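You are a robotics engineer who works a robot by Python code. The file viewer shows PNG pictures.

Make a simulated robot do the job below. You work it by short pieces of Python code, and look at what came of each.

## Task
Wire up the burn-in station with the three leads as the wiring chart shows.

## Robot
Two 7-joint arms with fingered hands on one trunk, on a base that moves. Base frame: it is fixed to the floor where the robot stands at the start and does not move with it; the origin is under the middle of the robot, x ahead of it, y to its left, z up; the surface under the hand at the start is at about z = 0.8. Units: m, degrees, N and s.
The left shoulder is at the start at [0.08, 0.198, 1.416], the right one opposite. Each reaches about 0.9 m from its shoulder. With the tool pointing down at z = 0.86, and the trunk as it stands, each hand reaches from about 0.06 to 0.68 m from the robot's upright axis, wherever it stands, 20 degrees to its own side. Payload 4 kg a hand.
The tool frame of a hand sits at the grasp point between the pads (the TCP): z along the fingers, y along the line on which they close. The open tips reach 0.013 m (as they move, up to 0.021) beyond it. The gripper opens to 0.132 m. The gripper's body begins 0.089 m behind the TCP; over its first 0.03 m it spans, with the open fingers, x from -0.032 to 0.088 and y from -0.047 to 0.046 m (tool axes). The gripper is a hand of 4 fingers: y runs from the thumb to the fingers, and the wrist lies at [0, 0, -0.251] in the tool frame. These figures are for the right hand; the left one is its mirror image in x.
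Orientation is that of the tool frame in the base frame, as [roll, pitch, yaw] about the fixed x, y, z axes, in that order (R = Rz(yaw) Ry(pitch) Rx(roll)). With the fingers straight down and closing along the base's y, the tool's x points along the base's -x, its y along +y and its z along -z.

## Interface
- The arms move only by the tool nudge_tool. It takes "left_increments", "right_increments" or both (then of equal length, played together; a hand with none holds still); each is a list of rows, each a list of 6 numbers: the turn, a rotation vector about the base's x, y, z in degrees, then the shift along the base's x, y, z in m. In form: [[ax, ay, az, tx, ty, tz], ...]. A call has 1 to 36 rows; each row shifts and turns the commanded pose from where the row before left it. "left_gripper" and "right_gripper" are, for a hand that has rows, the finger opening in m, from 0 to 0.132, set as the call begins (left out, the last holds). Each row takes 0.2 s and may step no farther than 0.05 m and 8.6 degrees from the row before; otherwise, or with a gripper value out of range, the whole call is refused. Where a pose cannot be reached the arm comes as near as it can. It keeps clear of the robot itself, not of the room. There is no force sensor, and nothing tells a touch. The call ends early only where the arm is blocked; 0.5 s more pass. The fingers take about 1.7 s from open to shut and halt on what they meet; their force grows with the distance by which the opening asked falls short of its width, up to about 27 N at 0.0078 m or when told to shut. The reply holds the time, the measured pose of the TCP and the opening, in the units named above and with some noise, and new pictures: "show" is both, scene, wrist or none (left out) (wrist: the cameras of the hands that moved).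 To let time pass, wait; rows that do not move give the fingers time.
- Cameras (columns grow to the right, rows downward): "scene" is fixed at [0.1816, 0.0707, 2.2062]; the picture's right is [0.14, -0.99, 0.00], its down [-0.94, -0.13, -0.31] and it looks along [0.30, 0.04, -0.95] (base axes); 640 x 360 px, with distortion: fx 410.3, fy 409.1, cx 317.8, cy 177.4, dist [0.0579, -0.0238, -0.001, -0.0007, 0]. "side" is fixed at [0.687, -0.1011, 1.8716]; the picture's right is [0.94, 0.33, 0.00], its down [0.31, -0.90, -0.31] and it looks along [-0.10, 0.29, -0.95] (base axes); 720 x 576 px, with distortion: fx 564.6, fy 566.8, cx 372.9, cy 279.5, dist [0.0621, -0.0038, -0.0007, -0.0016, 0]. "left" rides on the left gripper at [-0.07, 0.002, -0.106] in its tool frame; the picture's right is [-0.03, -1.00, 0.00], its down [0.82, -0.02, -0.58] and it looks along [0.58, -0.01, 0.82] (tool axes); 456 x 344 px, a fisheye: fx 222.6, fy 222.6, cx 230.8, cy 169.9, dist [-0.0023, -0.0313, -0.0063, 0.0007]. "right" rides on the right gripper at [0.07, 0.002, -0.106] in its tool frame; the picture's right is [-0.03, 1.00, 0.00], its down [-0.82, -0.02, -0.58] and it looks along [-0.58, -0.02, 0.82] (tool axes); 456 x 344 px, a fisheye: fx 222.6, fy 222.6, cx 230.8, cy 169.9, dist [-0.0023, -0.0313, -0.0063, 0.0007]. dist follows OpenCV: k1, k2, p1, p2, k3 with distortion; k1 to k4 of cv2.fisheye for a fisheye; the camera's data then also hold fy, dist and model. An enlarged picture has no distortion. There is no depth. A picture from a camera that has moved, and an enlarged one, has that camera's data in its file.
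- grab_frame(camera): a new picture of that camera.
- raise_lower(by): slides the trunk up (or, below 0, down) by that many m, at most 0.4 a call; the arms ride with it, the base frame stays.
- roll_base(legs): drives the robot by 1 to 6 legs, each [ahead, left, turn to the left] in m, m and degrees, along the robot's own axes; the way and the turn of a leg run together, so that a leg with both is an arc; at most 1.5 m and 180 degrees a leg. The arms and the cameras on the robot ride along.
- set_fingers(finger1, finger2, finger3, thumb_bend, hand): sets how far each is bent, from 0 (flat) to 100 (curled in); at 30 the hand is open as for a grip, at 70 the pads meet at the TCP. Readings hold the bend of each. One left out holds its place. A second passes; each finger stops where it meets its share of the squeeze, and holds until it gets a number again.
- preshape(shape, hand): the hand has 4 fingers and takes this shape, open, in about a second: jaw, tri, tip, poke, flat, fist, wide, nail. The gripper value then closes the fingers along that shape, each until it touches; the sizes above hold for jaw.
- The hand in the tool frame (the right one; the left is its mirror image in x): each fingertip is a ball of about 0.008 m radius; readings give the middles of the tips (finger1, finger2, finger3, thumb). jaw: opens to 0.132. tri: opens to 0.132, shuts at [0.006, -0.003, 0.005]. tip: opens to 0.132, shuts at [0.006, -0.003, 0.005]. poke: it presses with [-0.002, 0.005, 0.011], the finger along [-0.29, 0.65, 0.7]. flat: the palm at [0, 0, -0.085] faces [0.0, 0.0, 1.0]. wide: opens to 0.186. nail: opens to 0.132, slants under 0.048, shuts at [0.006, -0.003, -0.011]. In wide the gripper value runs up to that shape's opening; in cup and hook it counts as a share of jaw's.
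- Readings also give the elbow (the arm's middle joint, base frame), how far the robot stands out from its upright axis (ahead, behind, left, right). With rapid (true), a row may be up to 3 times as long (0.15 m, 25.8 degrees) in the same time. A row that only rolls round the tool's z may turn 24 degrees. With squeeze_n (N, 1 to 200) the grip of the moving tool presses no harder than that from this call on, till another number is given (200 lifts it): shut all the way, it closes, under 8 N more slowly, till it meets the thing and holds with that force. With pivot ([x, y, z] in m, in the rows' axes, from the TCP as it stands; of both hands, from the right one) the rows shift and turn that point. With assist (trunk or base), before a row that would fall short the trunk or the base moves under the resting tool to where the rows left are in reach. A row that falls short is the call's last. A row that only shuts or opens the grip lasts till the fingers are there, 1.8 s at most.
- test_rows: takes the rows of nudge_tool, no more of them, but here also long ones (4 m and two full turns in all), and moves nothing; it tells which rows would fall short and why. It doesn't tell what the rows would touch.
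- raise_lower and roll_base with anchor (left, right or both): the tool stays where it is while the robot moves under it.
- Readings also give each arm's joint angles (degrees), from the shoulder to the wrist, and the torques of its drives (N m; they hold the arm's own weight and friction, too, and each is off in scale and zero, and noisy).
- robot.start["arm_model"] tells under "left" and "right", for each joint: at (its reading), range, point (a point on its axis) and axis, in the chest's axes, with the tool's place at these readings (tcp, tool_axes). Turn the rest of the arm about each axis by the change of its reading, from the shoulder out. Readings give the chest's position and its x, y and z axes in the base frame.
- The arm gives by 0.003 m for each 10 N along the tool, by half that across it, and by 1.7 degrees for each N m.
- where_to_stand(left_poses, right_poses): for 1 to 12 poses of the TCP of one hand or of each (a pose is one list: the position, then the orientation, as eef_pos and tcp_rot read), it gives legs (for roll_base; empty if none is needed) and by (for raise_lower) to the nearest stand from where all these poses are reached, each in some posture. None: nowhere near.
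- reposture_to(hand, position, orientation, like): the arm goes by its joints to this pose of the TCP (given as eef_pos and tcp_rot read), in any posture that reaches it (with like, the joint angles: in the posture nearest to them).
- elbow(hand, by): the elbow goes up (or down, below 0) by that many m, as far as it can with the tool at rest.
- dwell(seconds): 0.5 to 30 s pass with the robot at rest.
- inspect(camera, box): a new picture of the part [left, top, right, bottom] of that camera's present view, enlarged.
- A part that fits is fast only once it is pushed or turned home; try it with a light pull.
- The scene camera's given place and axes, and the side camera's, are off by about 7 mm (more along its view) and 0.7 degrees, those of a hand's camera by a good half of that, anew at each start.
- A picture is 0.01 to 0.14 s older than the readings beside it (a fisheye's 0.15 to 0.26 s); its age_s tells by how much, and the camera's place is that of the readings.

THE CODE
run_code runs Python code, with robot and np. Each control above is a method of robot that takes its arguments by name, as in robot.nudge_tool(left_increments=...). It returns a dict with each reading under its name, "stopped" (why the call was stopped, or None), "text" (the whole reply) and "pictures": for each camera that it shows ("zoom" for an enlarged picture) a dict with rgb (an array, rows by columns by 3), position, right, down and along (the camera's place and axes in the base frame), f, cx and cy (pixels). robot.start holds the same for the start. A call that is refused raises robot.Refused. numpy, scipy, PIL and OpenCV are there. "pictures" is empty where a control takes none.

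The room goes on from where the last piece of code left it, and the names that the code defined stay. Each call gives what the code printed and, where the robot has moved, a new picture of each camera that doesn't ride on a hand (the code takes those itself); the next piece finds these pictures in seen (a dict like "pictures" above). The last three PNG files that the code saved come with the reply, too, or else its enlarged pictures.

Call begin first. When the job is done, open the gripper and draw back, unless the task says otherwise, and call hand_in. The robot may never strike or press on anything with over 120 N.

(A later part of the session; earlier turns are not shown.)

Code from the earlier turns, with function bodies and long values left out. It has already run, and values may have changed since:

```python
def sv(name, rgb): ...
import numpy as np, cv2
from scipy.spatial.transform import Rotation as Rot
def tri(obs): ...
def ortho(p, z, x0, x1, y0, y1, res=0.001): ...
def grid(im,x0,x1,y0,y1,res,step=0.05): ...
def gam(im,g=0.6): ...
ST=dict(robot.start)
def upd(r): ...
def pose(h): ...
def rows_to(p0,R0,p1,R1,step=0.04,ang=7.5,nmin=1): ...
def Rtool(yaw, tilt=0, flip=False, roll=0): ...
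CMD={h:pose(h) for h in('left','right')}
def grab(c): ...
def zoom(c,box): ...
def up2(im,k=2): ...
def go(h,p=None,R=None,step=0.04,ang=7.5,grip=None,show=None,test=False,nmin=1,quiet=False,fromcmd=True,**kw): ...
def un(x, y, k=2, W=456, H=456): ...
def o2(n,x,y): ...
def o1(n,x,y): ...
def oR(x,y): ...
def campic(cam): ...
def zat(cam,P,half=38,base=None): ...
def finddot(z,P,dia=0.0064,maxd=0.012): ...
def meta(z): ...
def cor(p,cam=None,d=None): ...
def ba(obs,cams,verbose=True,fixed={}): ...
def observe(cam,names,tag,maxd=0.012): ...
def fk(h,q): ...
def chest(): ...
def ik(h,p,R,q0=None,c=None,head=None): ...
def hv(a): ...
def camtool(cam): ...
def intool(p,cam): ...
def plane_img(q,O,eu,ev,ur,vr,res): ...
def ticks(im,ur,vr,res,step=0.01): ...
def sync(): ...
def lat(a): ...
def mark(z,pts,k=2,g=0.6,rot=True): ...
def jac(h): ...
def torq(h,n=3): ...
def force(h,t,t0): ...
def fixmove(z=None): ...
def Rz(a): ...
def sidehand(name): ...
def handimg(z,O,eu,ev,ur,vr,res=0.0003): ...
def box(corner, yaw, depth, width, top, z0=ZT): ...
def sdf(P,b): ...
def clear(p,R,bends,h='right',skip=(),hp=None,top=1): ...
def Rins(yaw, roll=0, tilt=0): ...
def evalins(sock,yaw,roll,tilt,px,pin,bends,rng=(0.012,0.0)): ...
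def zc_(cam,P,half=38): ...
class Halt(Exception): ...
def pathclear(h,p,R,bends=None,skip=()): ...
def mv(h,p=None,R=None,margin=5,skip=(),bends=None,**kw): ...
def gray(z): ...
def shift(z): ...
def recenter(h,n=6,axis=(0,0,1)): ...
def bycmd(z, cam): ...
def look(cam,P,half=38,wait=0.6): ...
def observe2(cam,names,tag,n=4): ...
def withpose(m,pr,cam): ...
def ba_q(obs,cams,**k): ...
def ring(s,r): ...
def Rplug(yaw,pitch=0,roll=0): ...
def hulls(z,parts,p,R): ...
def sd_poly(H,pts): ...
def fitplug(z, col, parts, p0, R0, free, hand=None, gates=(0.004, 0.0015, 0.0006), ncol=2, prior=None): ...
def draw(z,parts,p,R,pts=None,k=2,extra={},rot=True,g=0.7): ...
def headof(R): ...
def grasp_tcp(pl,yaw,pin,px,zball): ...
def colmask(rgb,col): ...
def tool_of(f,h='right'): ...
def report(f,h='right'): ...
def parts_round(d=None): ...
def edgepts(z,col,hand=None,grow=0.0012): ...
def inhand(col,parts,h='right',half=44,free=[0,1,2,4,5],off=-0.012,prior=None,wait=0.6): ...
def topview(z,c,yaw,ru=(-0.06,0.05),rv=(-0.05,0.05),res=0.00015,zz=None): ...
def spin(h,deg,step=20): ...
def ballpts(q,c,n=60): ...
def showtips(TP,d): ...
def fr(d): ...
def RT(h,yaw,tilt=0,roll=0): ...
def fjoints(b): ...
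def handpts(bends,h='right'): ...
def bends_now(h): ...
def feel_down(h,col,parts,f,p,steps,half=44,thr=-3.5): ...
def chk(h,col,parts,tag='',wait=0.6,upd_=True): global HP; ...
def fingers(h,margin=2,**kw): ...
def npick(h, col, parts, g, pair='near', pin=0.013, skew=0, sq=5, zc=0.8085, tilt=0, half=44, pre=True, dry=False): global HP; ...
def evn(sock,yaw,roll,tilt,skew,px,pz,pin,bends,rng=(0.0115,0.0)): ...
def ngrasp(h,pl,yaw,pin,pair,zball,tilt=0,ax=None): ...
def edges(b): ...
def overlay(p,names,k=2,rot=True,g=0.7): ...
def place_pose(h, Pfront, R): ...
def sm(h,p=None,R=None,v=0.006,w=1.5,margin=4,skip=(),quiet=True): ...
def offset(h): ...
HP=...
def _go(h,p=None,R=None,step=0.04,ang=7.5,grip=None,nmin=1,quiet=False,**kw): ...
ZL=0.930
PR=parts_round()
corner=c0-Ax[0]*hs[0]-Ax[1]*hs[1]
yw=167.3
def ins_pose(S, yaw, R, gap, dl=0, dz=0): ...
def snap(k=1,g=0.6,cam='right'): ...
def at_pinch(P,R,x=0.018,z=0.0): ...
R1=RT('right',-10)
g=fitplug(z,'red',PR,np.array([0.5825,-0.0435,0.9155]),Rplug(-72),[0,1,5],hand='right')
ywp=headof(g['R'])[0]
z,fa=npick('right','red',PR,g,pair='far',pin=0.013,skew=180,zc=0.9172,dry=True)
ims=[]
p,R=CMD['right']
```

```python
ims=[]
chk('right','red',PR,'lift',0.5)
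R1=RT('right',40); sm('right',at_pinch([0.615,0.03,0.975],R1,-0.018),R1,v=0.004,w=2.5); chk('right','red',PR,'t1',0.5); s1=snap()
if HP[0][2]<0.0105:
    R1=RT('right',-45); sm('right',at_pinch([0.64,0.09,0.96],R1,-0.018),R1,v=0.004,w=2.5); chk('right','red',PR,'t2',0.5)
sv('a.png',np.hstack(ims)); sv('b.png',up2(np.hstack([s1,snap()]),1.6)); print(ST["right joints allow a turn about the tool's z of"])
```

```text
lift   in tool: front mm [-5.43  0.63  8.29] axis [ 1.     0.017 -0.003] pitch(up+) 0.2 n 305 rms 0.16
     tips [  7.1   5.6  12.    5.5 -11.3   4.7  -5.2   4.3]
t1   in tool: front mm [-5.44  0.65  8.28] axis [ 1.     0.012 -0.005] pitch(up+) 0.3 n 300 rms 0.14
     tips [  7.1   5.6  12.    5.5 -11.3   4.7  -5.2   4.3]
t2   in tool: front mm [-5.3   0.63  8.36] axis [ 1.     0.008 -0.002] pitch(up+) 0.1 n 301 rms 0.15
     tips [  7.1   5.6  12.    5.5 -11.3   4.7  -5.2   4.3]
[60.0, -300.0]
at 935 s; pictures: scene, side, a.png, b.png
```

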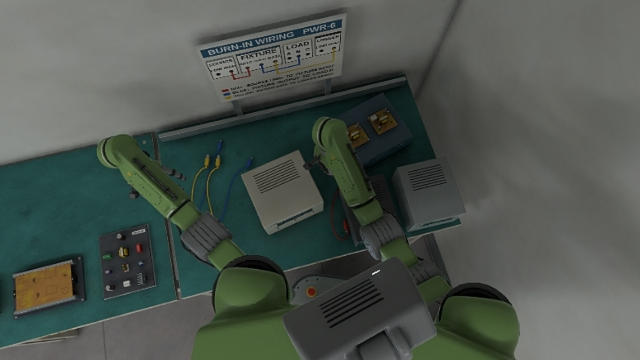

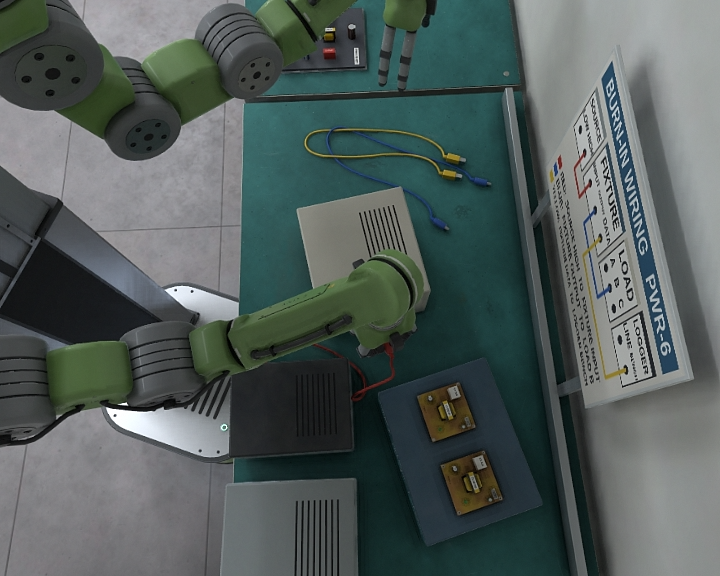

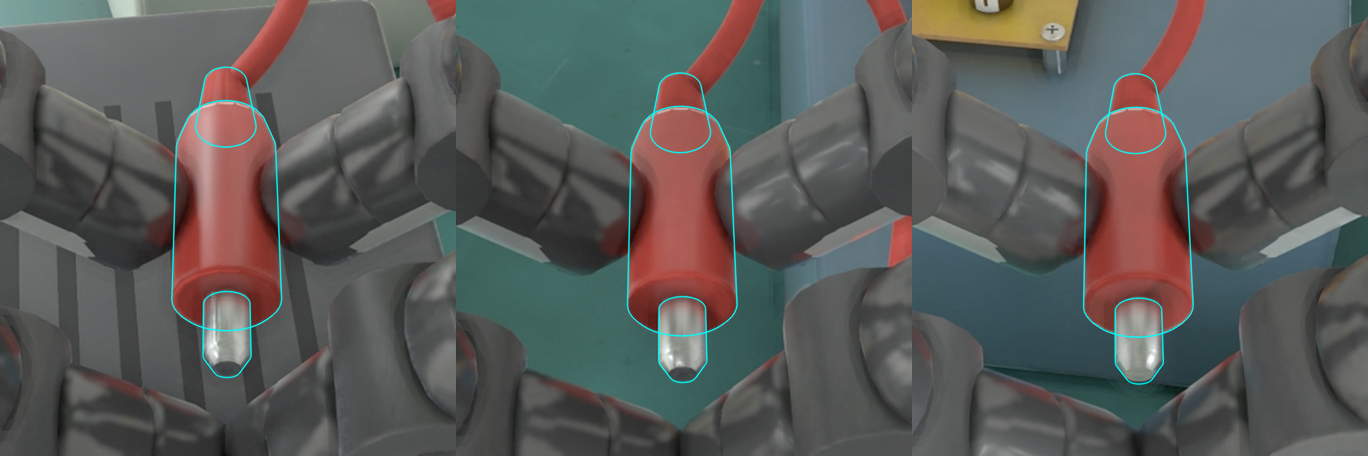

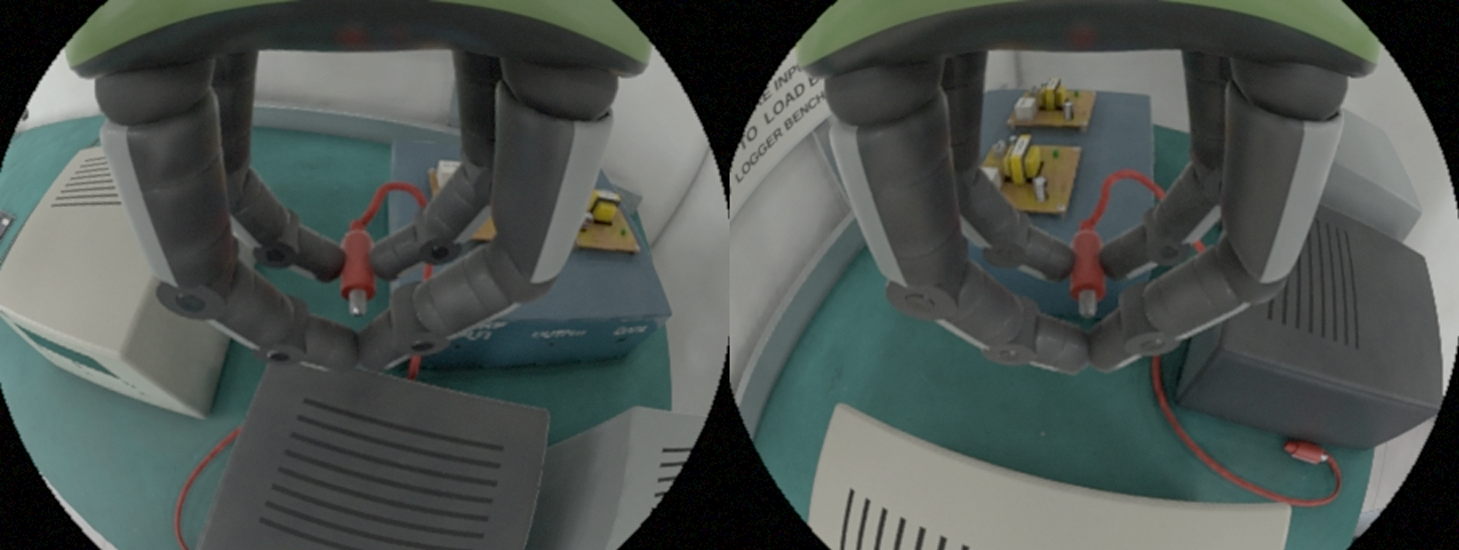

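```python
bd=bends_now('right')
for P in [(0.68,0.115),(0.70,0.13),(0.72,0.145),(0.74,0.165),(0.76,0.185),(0.78,0.21)]:
    out=[]
    for yw_ in [-105,-120]:
        R1=RT('right',yw_); out.append(clear(at_pinch([*P,0.8135],R1,-0.018),R1,bd,skip=('table',)))
    for yw_ in [75,60,45]:
        R1=RT('right',yw_); out.append(clear(at_pinch([*P,0.8135],R1,0.018),R1,[62]*4,skip=('table',)))
    R1=RT('right',-105); print(P,out,ik('right',at_pinch([*P,0.8135],R1,-0.018),R1))
```

```text
(0.68, 0.115) [(6.4, 'load', 'cam'), (6.7, 'fix', 'f2.0'), (10.2, 'load', 'palm'), (5.3, 'fix', 'f4.0'), (2.2, 'fix', 'f4.0')] (array([-28.,  45., -12.,  64., 142., 122., 169.]), np.float64(87.1), np.float64(13.6))
(0.7, 0.13) [(8.2, 'load', 'palm'), (6.7, 'fix', 'f2.0'), (8.2, 'load', 'palm'), (5.3, 'fix', 'f4.0'), (2.2, 'fix', 'f4.0')] (array([-28.,  47., -12.,  59., 145., 118., 169.]), np.float64(96.4), np.float64(15.5))
(0.72, 0.145) [(6.4, 'load', 'palm'), (6.8, 'fix', 'f2.0'), (6.4, 'load', 'palm'), (5.4, 'fix', 'f4.0'), (2.3, 'fix', 'f4.0')] (array([-27.,  50., -12.,  54., 149., 113., 169.]), np.float64(105.5), np.float64(17.6))
(0.74, 0.165) [(14.0, 'load', 'f4.0'), (10.8, 'fix', 'f2.0'), (12.5, 'load', 'f2.0'), (9.4, 'fix', 'f4.0'), (6.3, 'fix', 'f4.0')] (array([-27.,  53., -12.,  49., 154., 107., 169.]), np.float64(115.9), np.float64(20.2))
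(0.76, 0.185) [(27.6, 'load', 'f3.0'), (19.6, 'fix', 'f2.0'), (25.2, 'fix', 'cam'), (18.8, 'fix', 'f4.0'), (11.1, 'fix', 'f4.0')] (array([-26.,  56., -12.,  42., 159., 100., 169.]), np.float64(125.2), np.float64(23.1))
(0.78, 0.21) [(38.4, 'rail', 'f1.0'), (38.9, 'rail', 'f1.0'), (29.4, 'fix', 'cam'), (38.1, 'rail', 'f3.0'), (36.3, 'fix', 'f4.0')] (array([-27.,  58., -12.,  40., 161.,  97., 169.]), np.float64(143.2), np.float64(25.1))
at 935 s; pictures: none, as the robot has not moved
```

```python
def tst(h,wps):
    p,R=CMD[h]; rows=[]
    for q,S in wps:
        rv=Rot.from_matrix(S@R.T).as_rotvec(degrees=True); rows.append(list(map(float,np.r_[rv,np.array(q)-p]))); p,R=np.array(q),S
    t=robot.test_rows(**{h+'_increments':rows})['text']; return ' | '.join(l for l in t.split('\n') if 'fingertips' not in l)
for P in [(0.68,0.115),(0.72,0.145),(0.76,0.185)]:
    for yw_ in [-85,-100]:
        R1=RT('right',yw_); q=at_pinch([*P,0.8135],R1,-0.018); print(P,yw_,tst('right',[(q+[0,0,0.12],R1),(q,R1)]),ik('right',q,R1))
print(ST['chest position'],ST['right_joint angles'])
```

```text
(0.68, 0.115) -85 right hand would fall short: row 2 (row 2: joint 7 at its end (1 is at the shoulder); short by 0.08 m and 0.0 degrees; the last pose is in reach with the trunk moved by -0.05 m; with assist the robot looks for a place from which the rows are in reach) (array([-31.,  50., -12.,  48., 151., 103., 169.]), np.float64(35.5), np.float64(6.0))
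(0.68, 0.115) -100 right hand would fall short: row 1, 2 (row 1: joint 7 at its end (1 is at the shoulder); short by 0.009 m and 7.0 degrees; the last pose is in reach with the trunk moved by -0.05 m; with assist the robot looks for a place from which the rows are in reach) (array([-29.,  46., -12.,  60., 145., 116., 169.]), np.float64(72.8), np.float64(12.1))
(0.72, 0.145) -85 right hand would fall short: row 1, 2 (row 1: joint 7 at its end (1 is at the shoulder); short by 0.017 m and 6.0 degrees; the last pose is in reach with the trunk moved by -0.2 m; with assist the robot looks for a place from which the rows are in reach) (array([-31.,  56., -12.,  38., 156.,  94., 169.]), np.float64(59.0), np.float64(9.3))
(0.72, 0.145) -100 right hand would fall short: row 1, 2 (row 1: joint 7 at its end (1 is at the shoulder); short by 0.031 m and 14.0 degrees; the last pose is in reach with the trunk moved by -0.25 m; with assist the robot looks for a place from which the rows are in reach) (array([-28.,  51., -12.,  50., 152., 107., 169.]), np.float64(91.7), np.float64(15.8))
(0.76, 0.185) -85 right hand would fall short: row 1, 2 (row 1: the arm is stretched; short by 0.07 m and 17.0 degrees; no clear posture reaches the last pose from here; it does with the base 0.071 m ahead and 0.071 to the left and the trunk moved by -0.3; with assist the robot looks for a place from which the rows are in reach) (array([-31.,  60., -12.,  32., 161.,  87., 169.]), np.float64(90.5), np.float64(13.4))
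(0.76, 0.185) -100 right hand would fall short: row 1, 2 (row 1: joint 7 at its end (1 is at the shoulder); short by 0.074 m and 24.0 degrees; no clear posture reaches the last pose from here; it does with the base 0.071 m ahead and 0.071 to the left and the trunk moved by -0.3; with assist the robot looks for a place from which the rows are in reach) (array([-27.,  57., -12.,  39., 161.,  96., 169.]), np.float64(114.4), np.float64(20.8))
[0.1145, 0.0023, 1.3644] [-34.5, 28.4, 20.9, 61.8, 121.8, 145.2, 111.4]
at 935 s; pictures: scene, side
```

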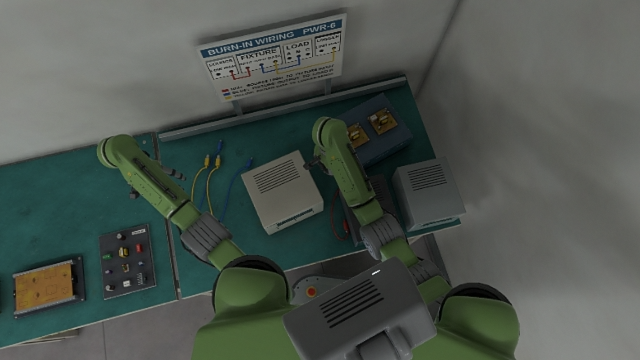

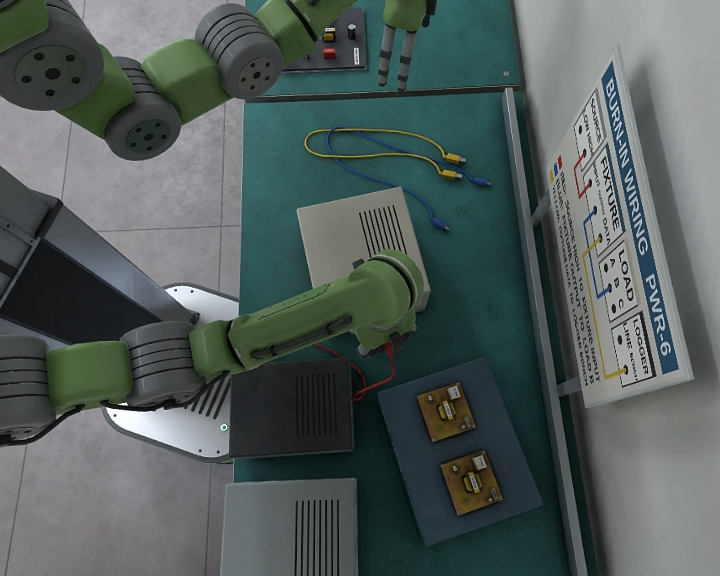

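```python
ims=[]
R1=RT('right',-75); q1=at_pinch([0.58,0.20,0.975],R1,-0.018)
for yw_ in [-80,-90,-100]:
    R2=RT('right',yw_); q2=at_pinch([0.54,0.26,0.945],R2,-0.018); print(yw_,tst('right',[(q1,R1),(q2,R2)]),ik('right',q2,R2))
```

```text
-80 right hand would fall short: row 2 (row 2: joint 7 at its end (1 is at the shoulder); short by 0.02 m and 1.0 degrees; another posture of the arm reaches the last pose; with assist the robot looks for a place from which the rows are in reach) (array([-53.,  52., -12.,  67., 129., 137., 169.]), np.float64(24.1), np.float64(2.6))
-90 right hand would fall short: row 2 (row 2: joint 7 at its end (1 is at the shoulder); short by 0.037 m and 7.0 degrees; another posture of the arm reaches the last pose; with assist the robot looks for a place from which the rows are in reach) (array([-53.,  51., -12.,  73., 120., 148., 169.]), np.float64(46.8), np.float64(4.1))
-100 right hand would fall short: row 2 (row 2: joint 7 at its end (1 is at the shoulder); short by 0.046 m and 15.0 degrees; another posture of the arm reaches the last pose; with assist the robot looks for a place from which the rows are in reach) (array([-53.,  50., -12.,  77., 110., 159., 169.]), np.float64(65.8), np.float64(4.3))
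at 935 s; pictures: scene, side
```

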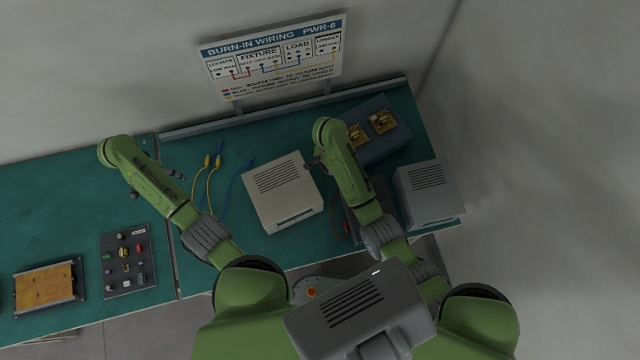

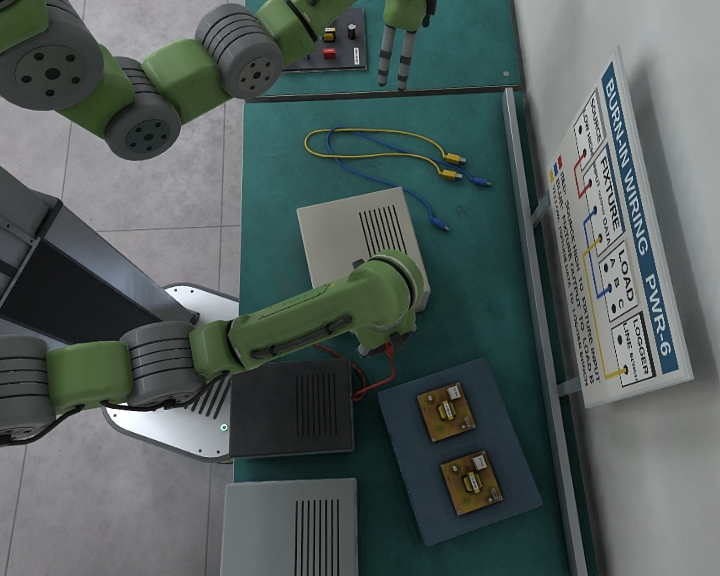

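```python
ims=[]
R1=RT('right',-58); q1=at_pinch([0.59,0.19,0.97],R1,-0.018); q2=at_pinch([0.535,0.27,0.965],R1,-0.018)
sm('right',q1,R1,v=0.005); sm('right',q2,R1,v=0.005); chk('right','red',PR,'over load',0.5); s1=snap()
sv('a.png',np.hstack(ims)); sv('b.png',up2(s1,2)); print(ST['right_joint angles'])
```

```text
over load   in tool: front mm [-6.06  0.75  9.26] axis [ 1.     0.01  -0.002] pitch(up+) 0.1 n 315 rms 0.19
     tips [  7.1   5.6  12.    5.5 -11.3   4.7  -5.2   4.3]
[-55.3, 47.8, 4.8, 51.4, 131.7, 132.0, 154.8]
at 947 s; pictures: scene, side, a.png, b.png
```

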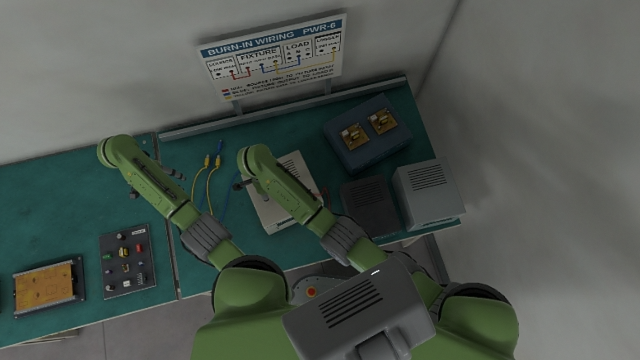

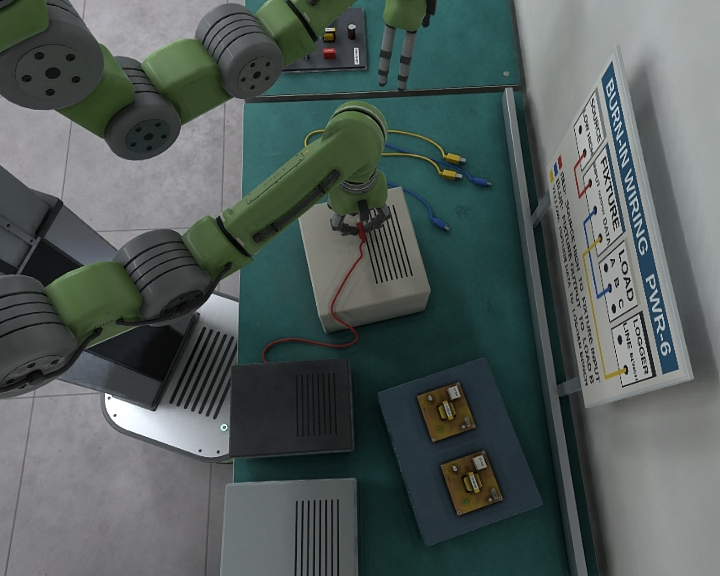

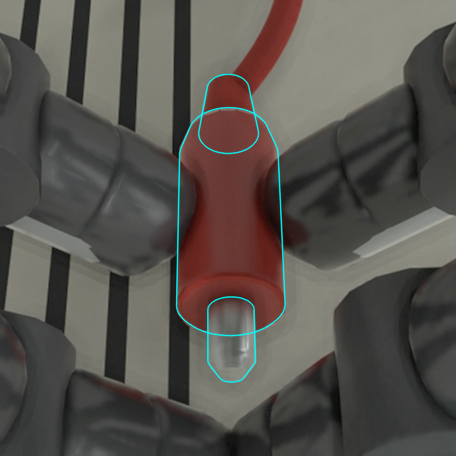

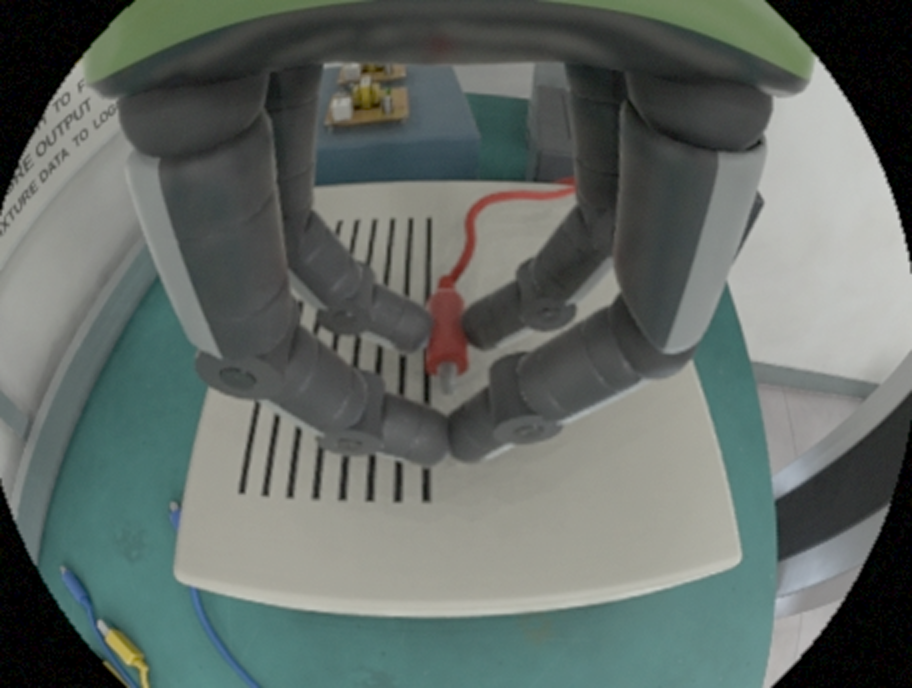

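```python
ims=[]
p,R=CMD['right']; q=p.copy(); q[2]=ZL+0.0065+0.0086
sm('right',q,R,v=0.003,margin=-3); chk('right','red',PR,'down',0.5)
Pp=CMD['right'][0]+R@HP[0]; Rp=R@HP[1]
upd(robot.nudge_tool(right_increments=[[0]*6],right_gripper=0.026))
mv('right',q+[0,0,0.05],R,margin=-3,step=0.015,quiet=True)
z=look('right',Pp-Rp[:,0]*0.012,44); Pp[2]=ZL+0.0065
g=fitplug(z,'red',PR,Pp,Rplug(headof(Rp)[0]),[0,1,5],hand='right'); print(g['p'],headof(g['R']),g['n'],g['rms'])
ywp=headof(g['R'])[0]
mv('right',None,RT('right',30),quiet=True,ang=8)
p,R=ngrasp('right',g['p'],ywp,0.0135,'near',ZL+0.0082,0)
mv('right',p+[0,0,0.045],R,quiet=True,ang=8,grip=0.022)
recenter('right',4)
z,fa=npick('right','red',PR,g,pair='near',pin=0.0135,zc=ZL+0.0082,dry=True)
sv('a.png',draw(z,PR,fa['p'],fa['R'],fa['pts']))
```

```text
down   in tool: front mm [-5.03  0.71  8.07] axis [ 1.     0.01  -0.002] pitch(up+) 0.1 n 310 rms 0.17
     tips [  7.1   5.6  12.    5.5 -11.3   4.7  -5.2   4.3]
[0.5229 0.2736 0.9365] (np.float64(151.90954111543292), np.float64(0.0)) 318 0.1395880572197043
recenter [-1.2 -1.5  0.5] [ 0.58  0.03 -0.11] sd [0.7 0.8 0.5]
  in tool: front mm [ 3.73  2.11 26.7 ] axis [-1.     0.005  0.   ] pitch(up+) -0.0 n 518 rms 0.14
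  in tool: front mm [ 5.33  0.41 12.7 ] axis [-1.    -0.005 -0.   ] pitch(up+) 0.0 n 578 rms 0.12
1.5 [-0.3 -0.2  0.2] meas z 0.9451 plug in tool [3.06 0.02 9.45] tips z [0.0055 0.0047 0.0053 0.0056]
0.3 [-0.  -1.5 -1.7] meas z 0.9443 plug in tool [3.73 5.8  8.63] tips z [0.0055 0.0047 0.0053 0.0056]
-0.9 [ 0.1 -1.7 -3.7] meas z 0.9442 plug in tool [3.71 6.01 8.4 ] tips z [0.0055 0.0047 0.0058 0.0056]
at 969 s; pictures: scene, side, a.png
```

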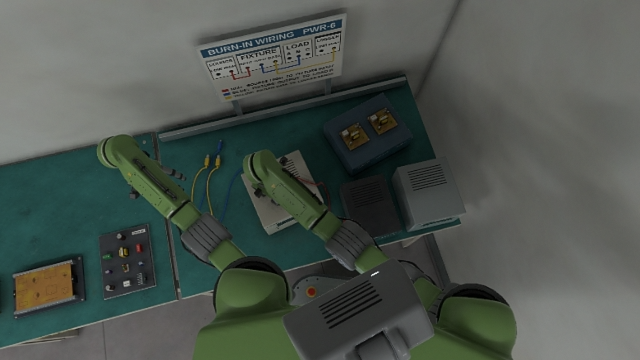

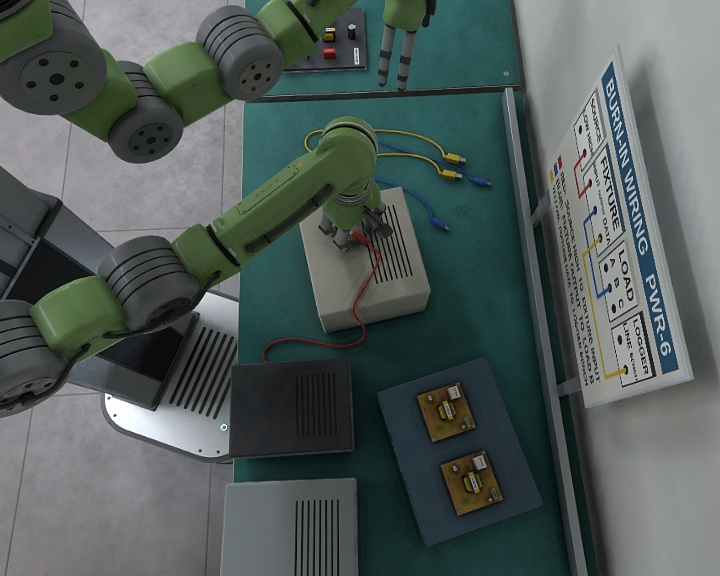

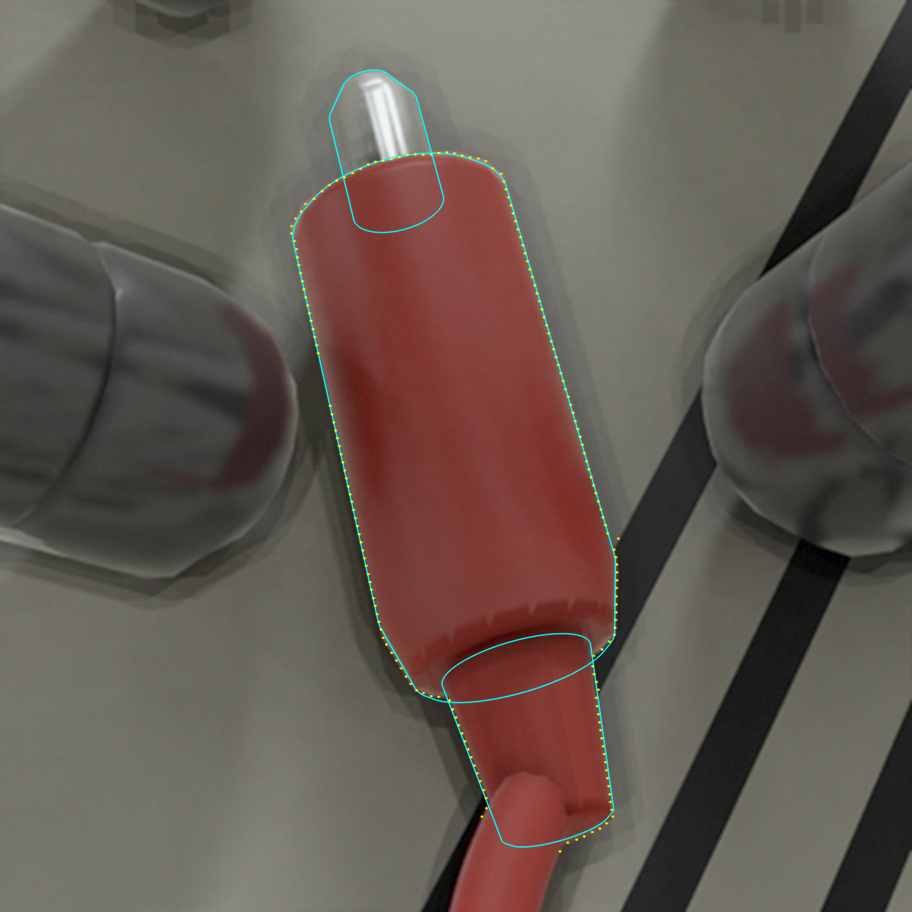

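```python
ims=[]
p,R=CMD['right']; sm('right',[p[0],p[1],0.948],R,v=0.002,margin=-3)
g=dict(fa); g['p']=fa['p'].copy(); g['p'][2]=ZL+0.0065
for it in range(2):
    z=look('right',g['p']-g['R'][:,0]*0.012,44,1.0); g=fitplug(z,'red',PR,g['p'],g['R'],[0,1,5],hand='right'); report(g); ywp=headof(g['R'])[0]; print(ywp)
    p,R=ngrasp('right',g['p'],ywp,0.0135,'near',ZL+0.0082,0); p[2]=0.947 if it==0 else 0.9447
    sm('right',p,R,v=0.001,w=1.5,margin=-3)
z=look('right',g['p']-g['R'][:,0]*0.012,44,1.0); g=fitplug(z,'red',PR,g['p'],g['R'],[0,1,5],hand='right'); report(g); HP=tool_of(g)
ims.append(draw(z,PR,g['p'],g['R'],k=1))
if abs(HP[1][1,0])<0.06:
    upd(robot.nudge_tool(right_increments=[[0]*6],right_gripper=0.0,squeeze_n=6)); chk('right','red',PR,'shut',1.0)
sv('a.png',np.hstack(ims))
```

```text
in tool: front mm [ 4.1   6.28 11.5 ] axis [-0.975  0.222  0.   ] pitch(up+) -0.0 n 535 rms 0.10
164.75684934252504
  in tool: front mm [ 4.15 -0.89 10.5 ] axis [-1.     0.003  0.   ] pitch(up+) -0.0 n 591 rms 0.11
164.92979114708734
  in tool: front mm [ 4.31 -0.46  8.2 ] axis [-1.     0.004  0.   ] pitch(up+) -0.0 n 599 rms 0.10
shut   in tool: front mm [ 3.99 -0.55  9.05] axis [-0.999 -0.006 -0.048] pitch(up+) 2.8 n 435 rms 0.13
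     tips [ 10.9   6.1   5.    4.7  -6.7   4.2 -12.    4.9]
at 981 s; pictures: scene, side, a.png
```

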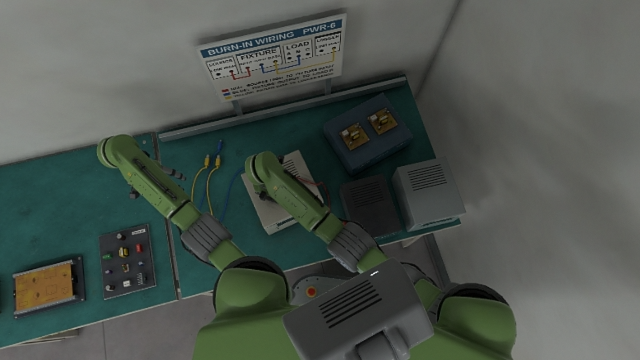

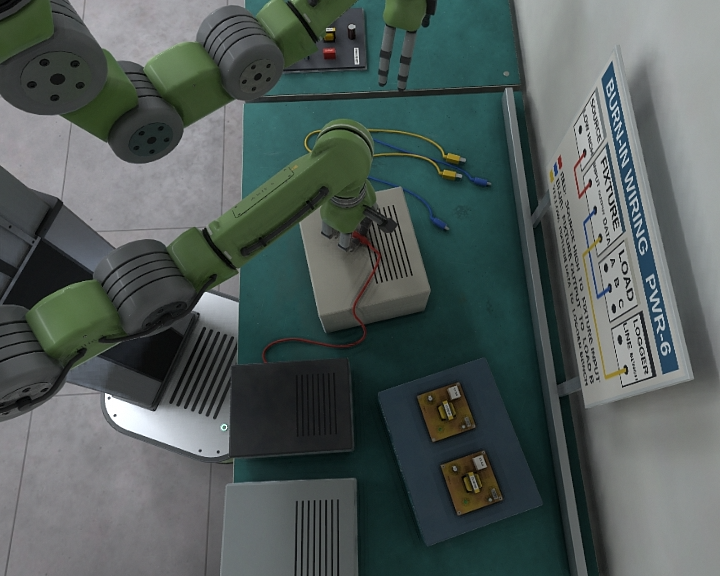

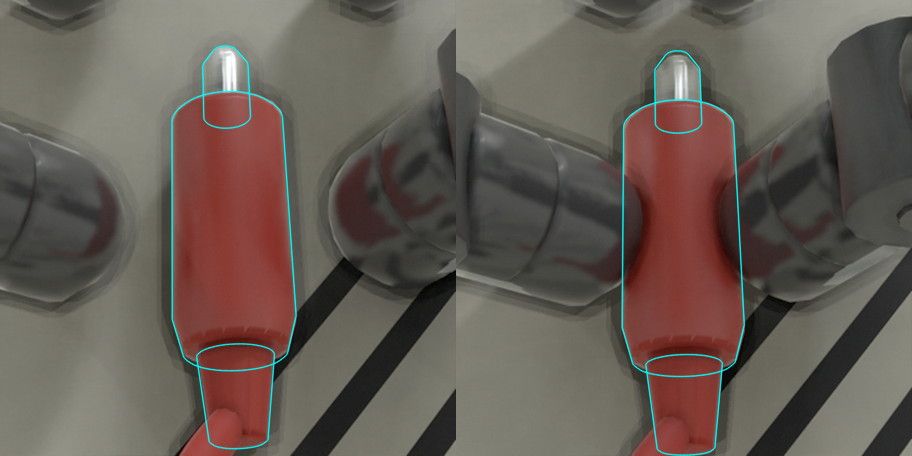

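```python
ims=[]
p,R=CMD['right']; t0=torq('right',1); q=p.copy()
for zz,kw in [(0.9432,dict(squeeze_n=2)),(0.9415,{}),(0.9400,{})]:
    q[2]=zz; _go('right',q.copy(),quiet=True,**kw); print(zz,np.round(force('right',torq('right',1),t0),1),end=' '); chk('right','red',PR,'',0)
upd(robot.nudge_tool(right_increments=[[0]*6]*3,squeeze_n=6)); chk('right','red',PR,'sq6',0.5)
q[2]=0.965; sm('right',q.copy(),R,v=0.002,margin=-9); chk('right','red',PR,'lift',0.5)
sv('a.png',np.hstack(ims[1:]))
```

```text
0.9432 [-0.3  0.9 -2.1]    in tool: front mm [ 4.2  -0.61  8.44] axis [-0.998 -0.007 -0.061] pitch(up+) 3.5 n 446 rms 0.12
     tips [ 10.9   6.1   6.1   5.1  -7.1   4.6 -13.3   5.4]
0.9415 [-1.2  0.8 -3.9]    in tool: front mm [ 4.24 -0.59  7.96] axis [-0.998 -0.007 -0.059] pitch(up+) 3.4 n 451 rms 0.12
     tips [ 11.9   4.7   6.1   5.1  -7.1   4.6 -13.3   5.4]
0.94 [ 0.3 -0.1 -6.5]    in tool: front mm [ 4.12 -0.15  7.63] axis [-0.998 -0.006 -0.064] pitch(up+) 3.7 n 452 rms 0.12
     tips [ 11.9   4.7   6.1   5.1  -7.1   4.6 -13.3   5.4]
sq6   in tool: front mm [ 3.98 -0.26  7.45] axis [-0.998 -0.005 -0.059] pitch(up+) 3.4 n 436 rms 0.12
     tips [ 10.8   5.1   5.    3.7  -4.7   4.3 -12.1   4.6]
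lift   in tool: front mm [ 3.07 -0.6  12.08] axis [-0.999 -0.002 -0.053] pitch(up+) 3.0 n 424 rms 0.17
     tips [  9.8   6.8   5.    3.7  -6.3   4.1 -12.1   4.6]
at 991 s; pictures: scene, side, a.png
```

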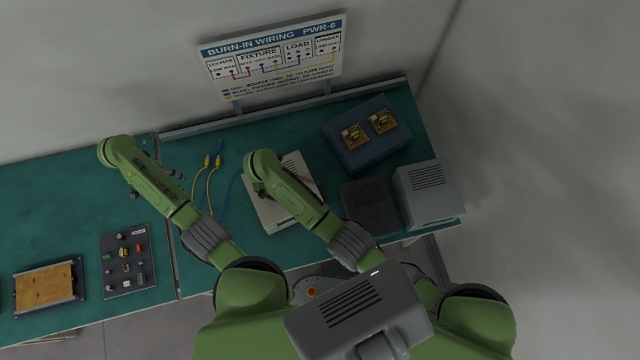

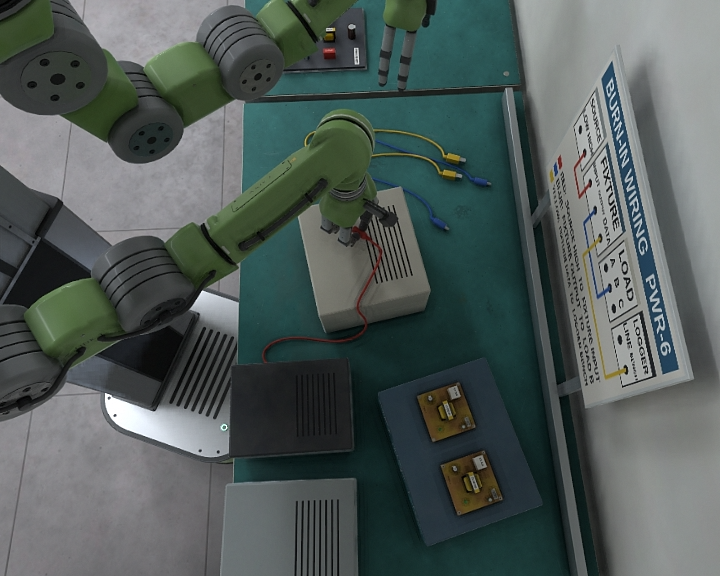

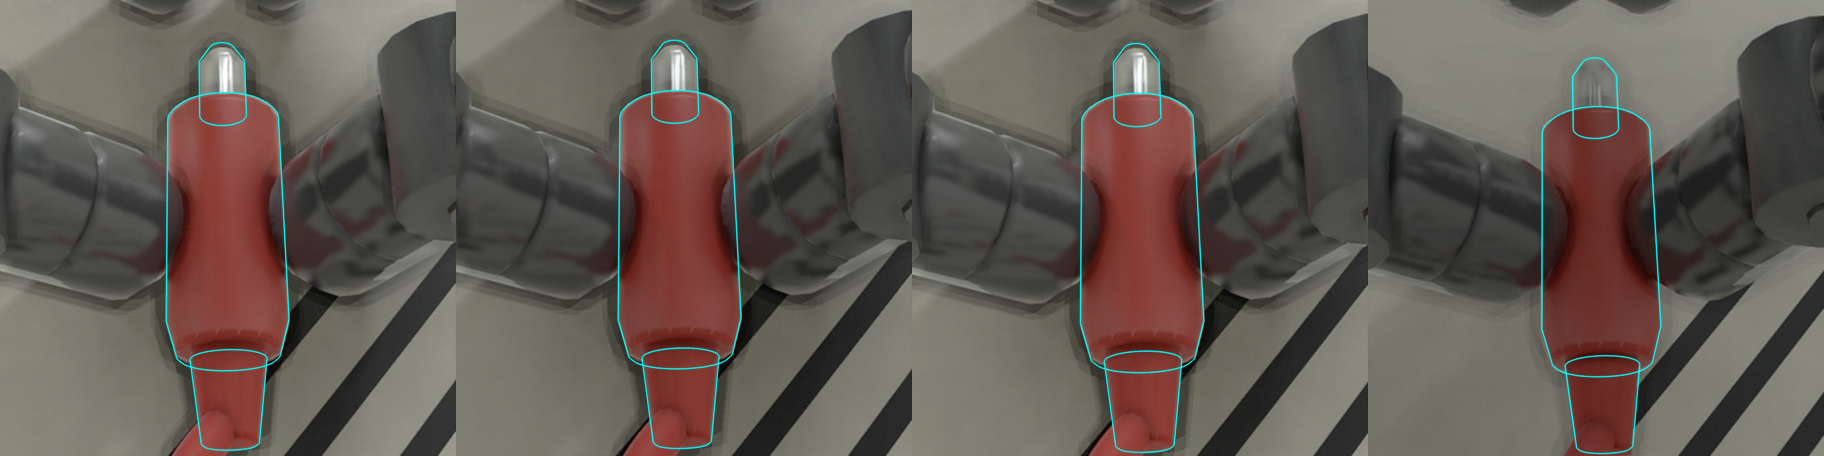

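```python
ims=[]
p,R=CMD['right']; q=p.copy(); q[2]=0.9485
sm('right',q,R,v=0.002,margin=-9); z,g=chk('right','red',PR,'down',0.5)
upd(robot.nudge_tool(right_increments=[[0]*6],right_gripper=0.020))
g['p'][2]=ZL+0.0065; g['R']=Rplug(headof(g['R'])[0])
def align(h,col,parts,g,pin,pair,zs,wait=1.0,half=44,skew=0,tilt=0):
    global HP
    for zt in zs+[None]:
        z=look(h,g['p']-g['R'][:,0]*0.012,half,wait); g=fitplug(z,col,parts,g['p'],g['R'],[0,1,5],hand=h); report(g,h); HP=tool_of(g,h)
        if g['n']<200 or g['rms']>0.3: sv('a.png',draw(z,parts,g['p'],g['R'],g['pts'])); raise Halt('poor fit')
        if zt is None: break
        yw=headof(g['R'])[0]; p,R=ngrasp(h,g['p'],yw+skew,pin,pair,0.9,tilt,ax=hv(yw)); p[2]=zt
        sm(h,p,R,v=0.001,w=1.5,margin=-4)
    ims.append(draw(z,parts,g['p'],g['R'],k=1)); return g
g=align('right','red',PR,g,0.0135,'near',[0.9465]); t0=torq('right',1)
q=CMD['right'][0].copy()
for zz in [0.9450,0.9438,0.9426]:
    q[2]=zz; _go('right',q.copy(),quiet=True); F=force('right',torq('right',1),t0); print(zz,np.round(F,1),ST['right_eef_pos'][2])
    if F[2]<-1.5: break
g=align('right','red',PR,g,0.0135,'near',[],0.5)
sv('a.png',np.hstack(ims))
```

```text
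down   in tool: front mm [ 3.78 -1.93 15.84] axis [-1.     0.001  0.012] pitch(up+) -0.7 n 361 rms 0.15
     tips [ 5.9  4.4  5.   3.7 -6.3  4.1 -7.8  4.1]
  in tool: front mm [ 5.18 -1.98 12.  ] axis [-1.     0.009  0.   ] pitch(up+) -0.0 n 564 rms 0.15
  in tool: front mm [ 3.95 -0.66 10.  ] axis [-1.     0.003  0.   ] pitch(up+) -0.0 n 594 rms 0.10
0.945 [-0.2 -0.   0.1] 0.9443
0.9438 [-0.1  0.4 -0.2] 0.9443
0.9426 [-1.  -1.4 -2. ] 0.9441
  in tool: front mm [4.56 0.72 6.1 ] axis [-0.999  0.04   0.   ] pitch(up+) -0.0 n 564 rms 0.21
at 1004 s; pictures: scene, side, a.png
```

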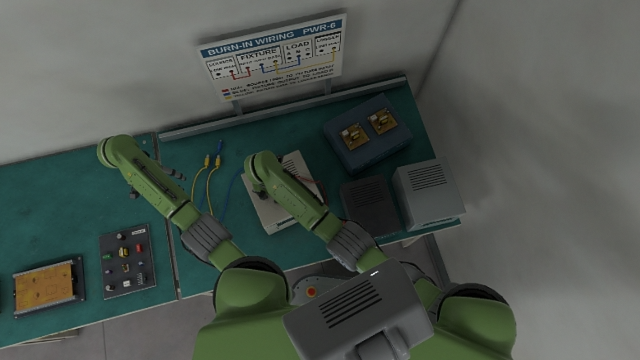

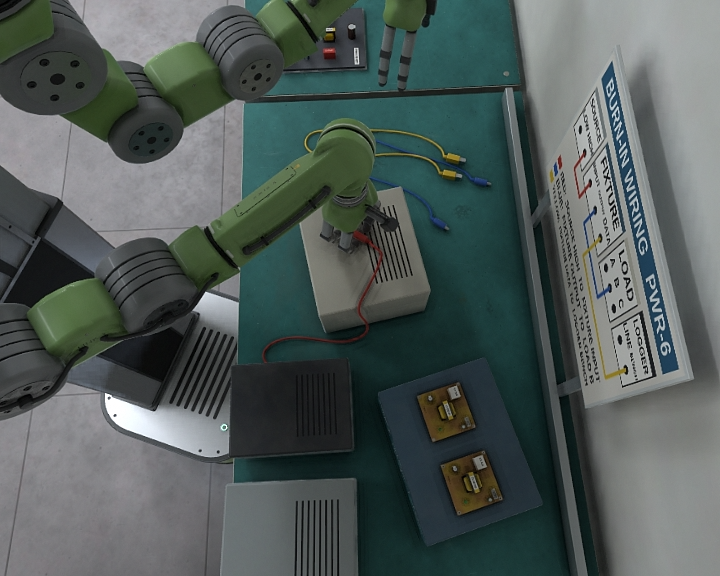

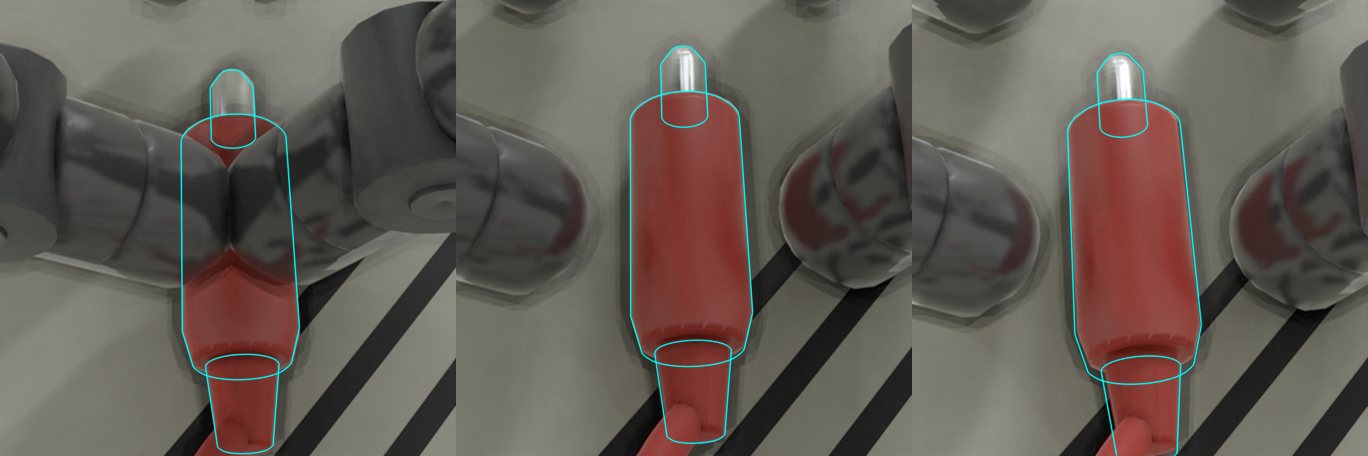

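```python
ims=[]
upd(robot.nudge_tool(right_increments=[[0]*6],right_gripper=0.0,squeeze_n=6)); chk('right','red',PR,'shut',1.0)
p,R=CMD['right']; q=p.copy(); q[2]=0.9475
sm('right',q.copy(),R,v=0.0006,margin=-9); chk('right','red',PR,'lift3',0.5)
q[2]=0.96
sm('right',q.copy(),R,v=0.002,margin=-9); chk('right','red',PR,'lift15',0.5)
sv('a.png',np.hstack(ims))
```

```text
shut   in tool: front mm [2.97 2.06 7.78] axis [-0.998  0.039 -0.054] pitch(up+) 3.1 n 425 rms 0.11
     tips [ 12.9   4.8   5.1   3.4  -6.4   4.2 -10.9   4.7]
lift3   in tool: front mm [2.88 1.7  8.19] axis [-0.997  0.031 -0.065] pitch(up+) 3.7 n 414 rms 0.11
     tips [ 12.9   4.8   5.1   3.4  -6.4   4.2 -10.9   4.7]
lift15   in tool: front mm [2.77 1.7  8.8 ] axis [-0.998  0.03  -0.046] pitch(up+) 2.6 n 435 rms 0.14
     tips [ 12.9   4.8   5.1   3.4  -6.4   4.2 -10.9   4.7]
at 1012 s; pictures: scene, side, a.png
```

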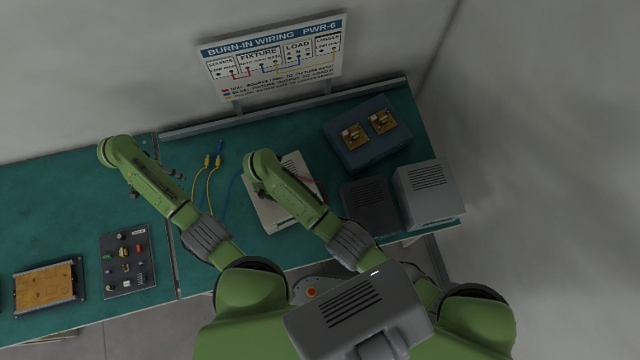

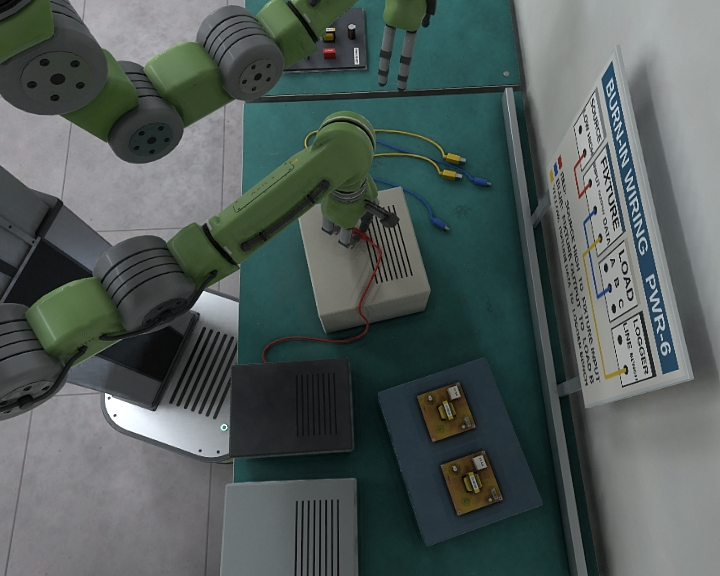

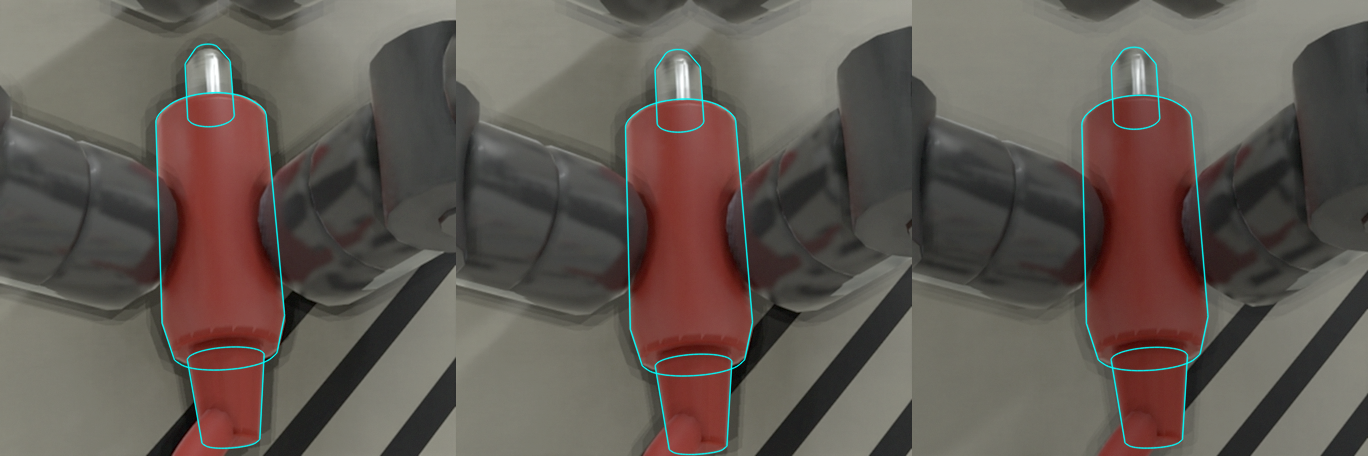

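```python
ims=[]
R2=RT('right',167.3-1.7); q=np.array([0.3887,0.2874,0.951])+hv(167.3)*0.0005-lat(167.3)*(-0.0010)
sm('right',[0.50,0.273,0.951],R2,v=0.002,margin=-3)
sm('right',q-hv(167.3)*0.035,R2,v=0.004,margin=-3); chk('right','red',PR,'near',0.5)
if HP[0][2]<0.0105:
    sm('right',q,R2,v=0.003,margin=-3); chk('right','red',PR,'corner',0.5)
    zc=look('right',corner-hv(yw)*0.02,110,0)
    sv('b.png',topview(zc,corner,167.3,ru=(-0.02,0.05),rv=(-0.05,0.05),res=0.00014,zz=ZL))
    P=CMD['right'][0]+R2@(HP[0]-HP[1][:,0]*0.015); print('pinch rel. corner',(P-corner)@hv(167.3)*1000,(P-corner)@lat(167.3)*1000)
sv('a.png',np.hstack(ims))
```

```text
near   in tool: front mm [2.91 0.76 9.11] axis [-0.996  0.009 -0.085] pitch(up+) 4.9 n 424 rms 0.13
     tips [ 12.4   5.2   5.1   3.4  -6.4   4.2 -11.3   5.7]
corner   in tool: front mm [2.6  0.75 9.85] axis [-0.997  0.009 -0.076] pitch(up+) 4.3 n 440 rms 0.13
     tips [ 12.4   5.2   5.1   3.4  -6.4   4.2 -11.3   5.7]
pinch rel. corner -3.2935512973700343 1.381099626293121
at 1026 s; pictures: scene, side, b.png, a.png
```

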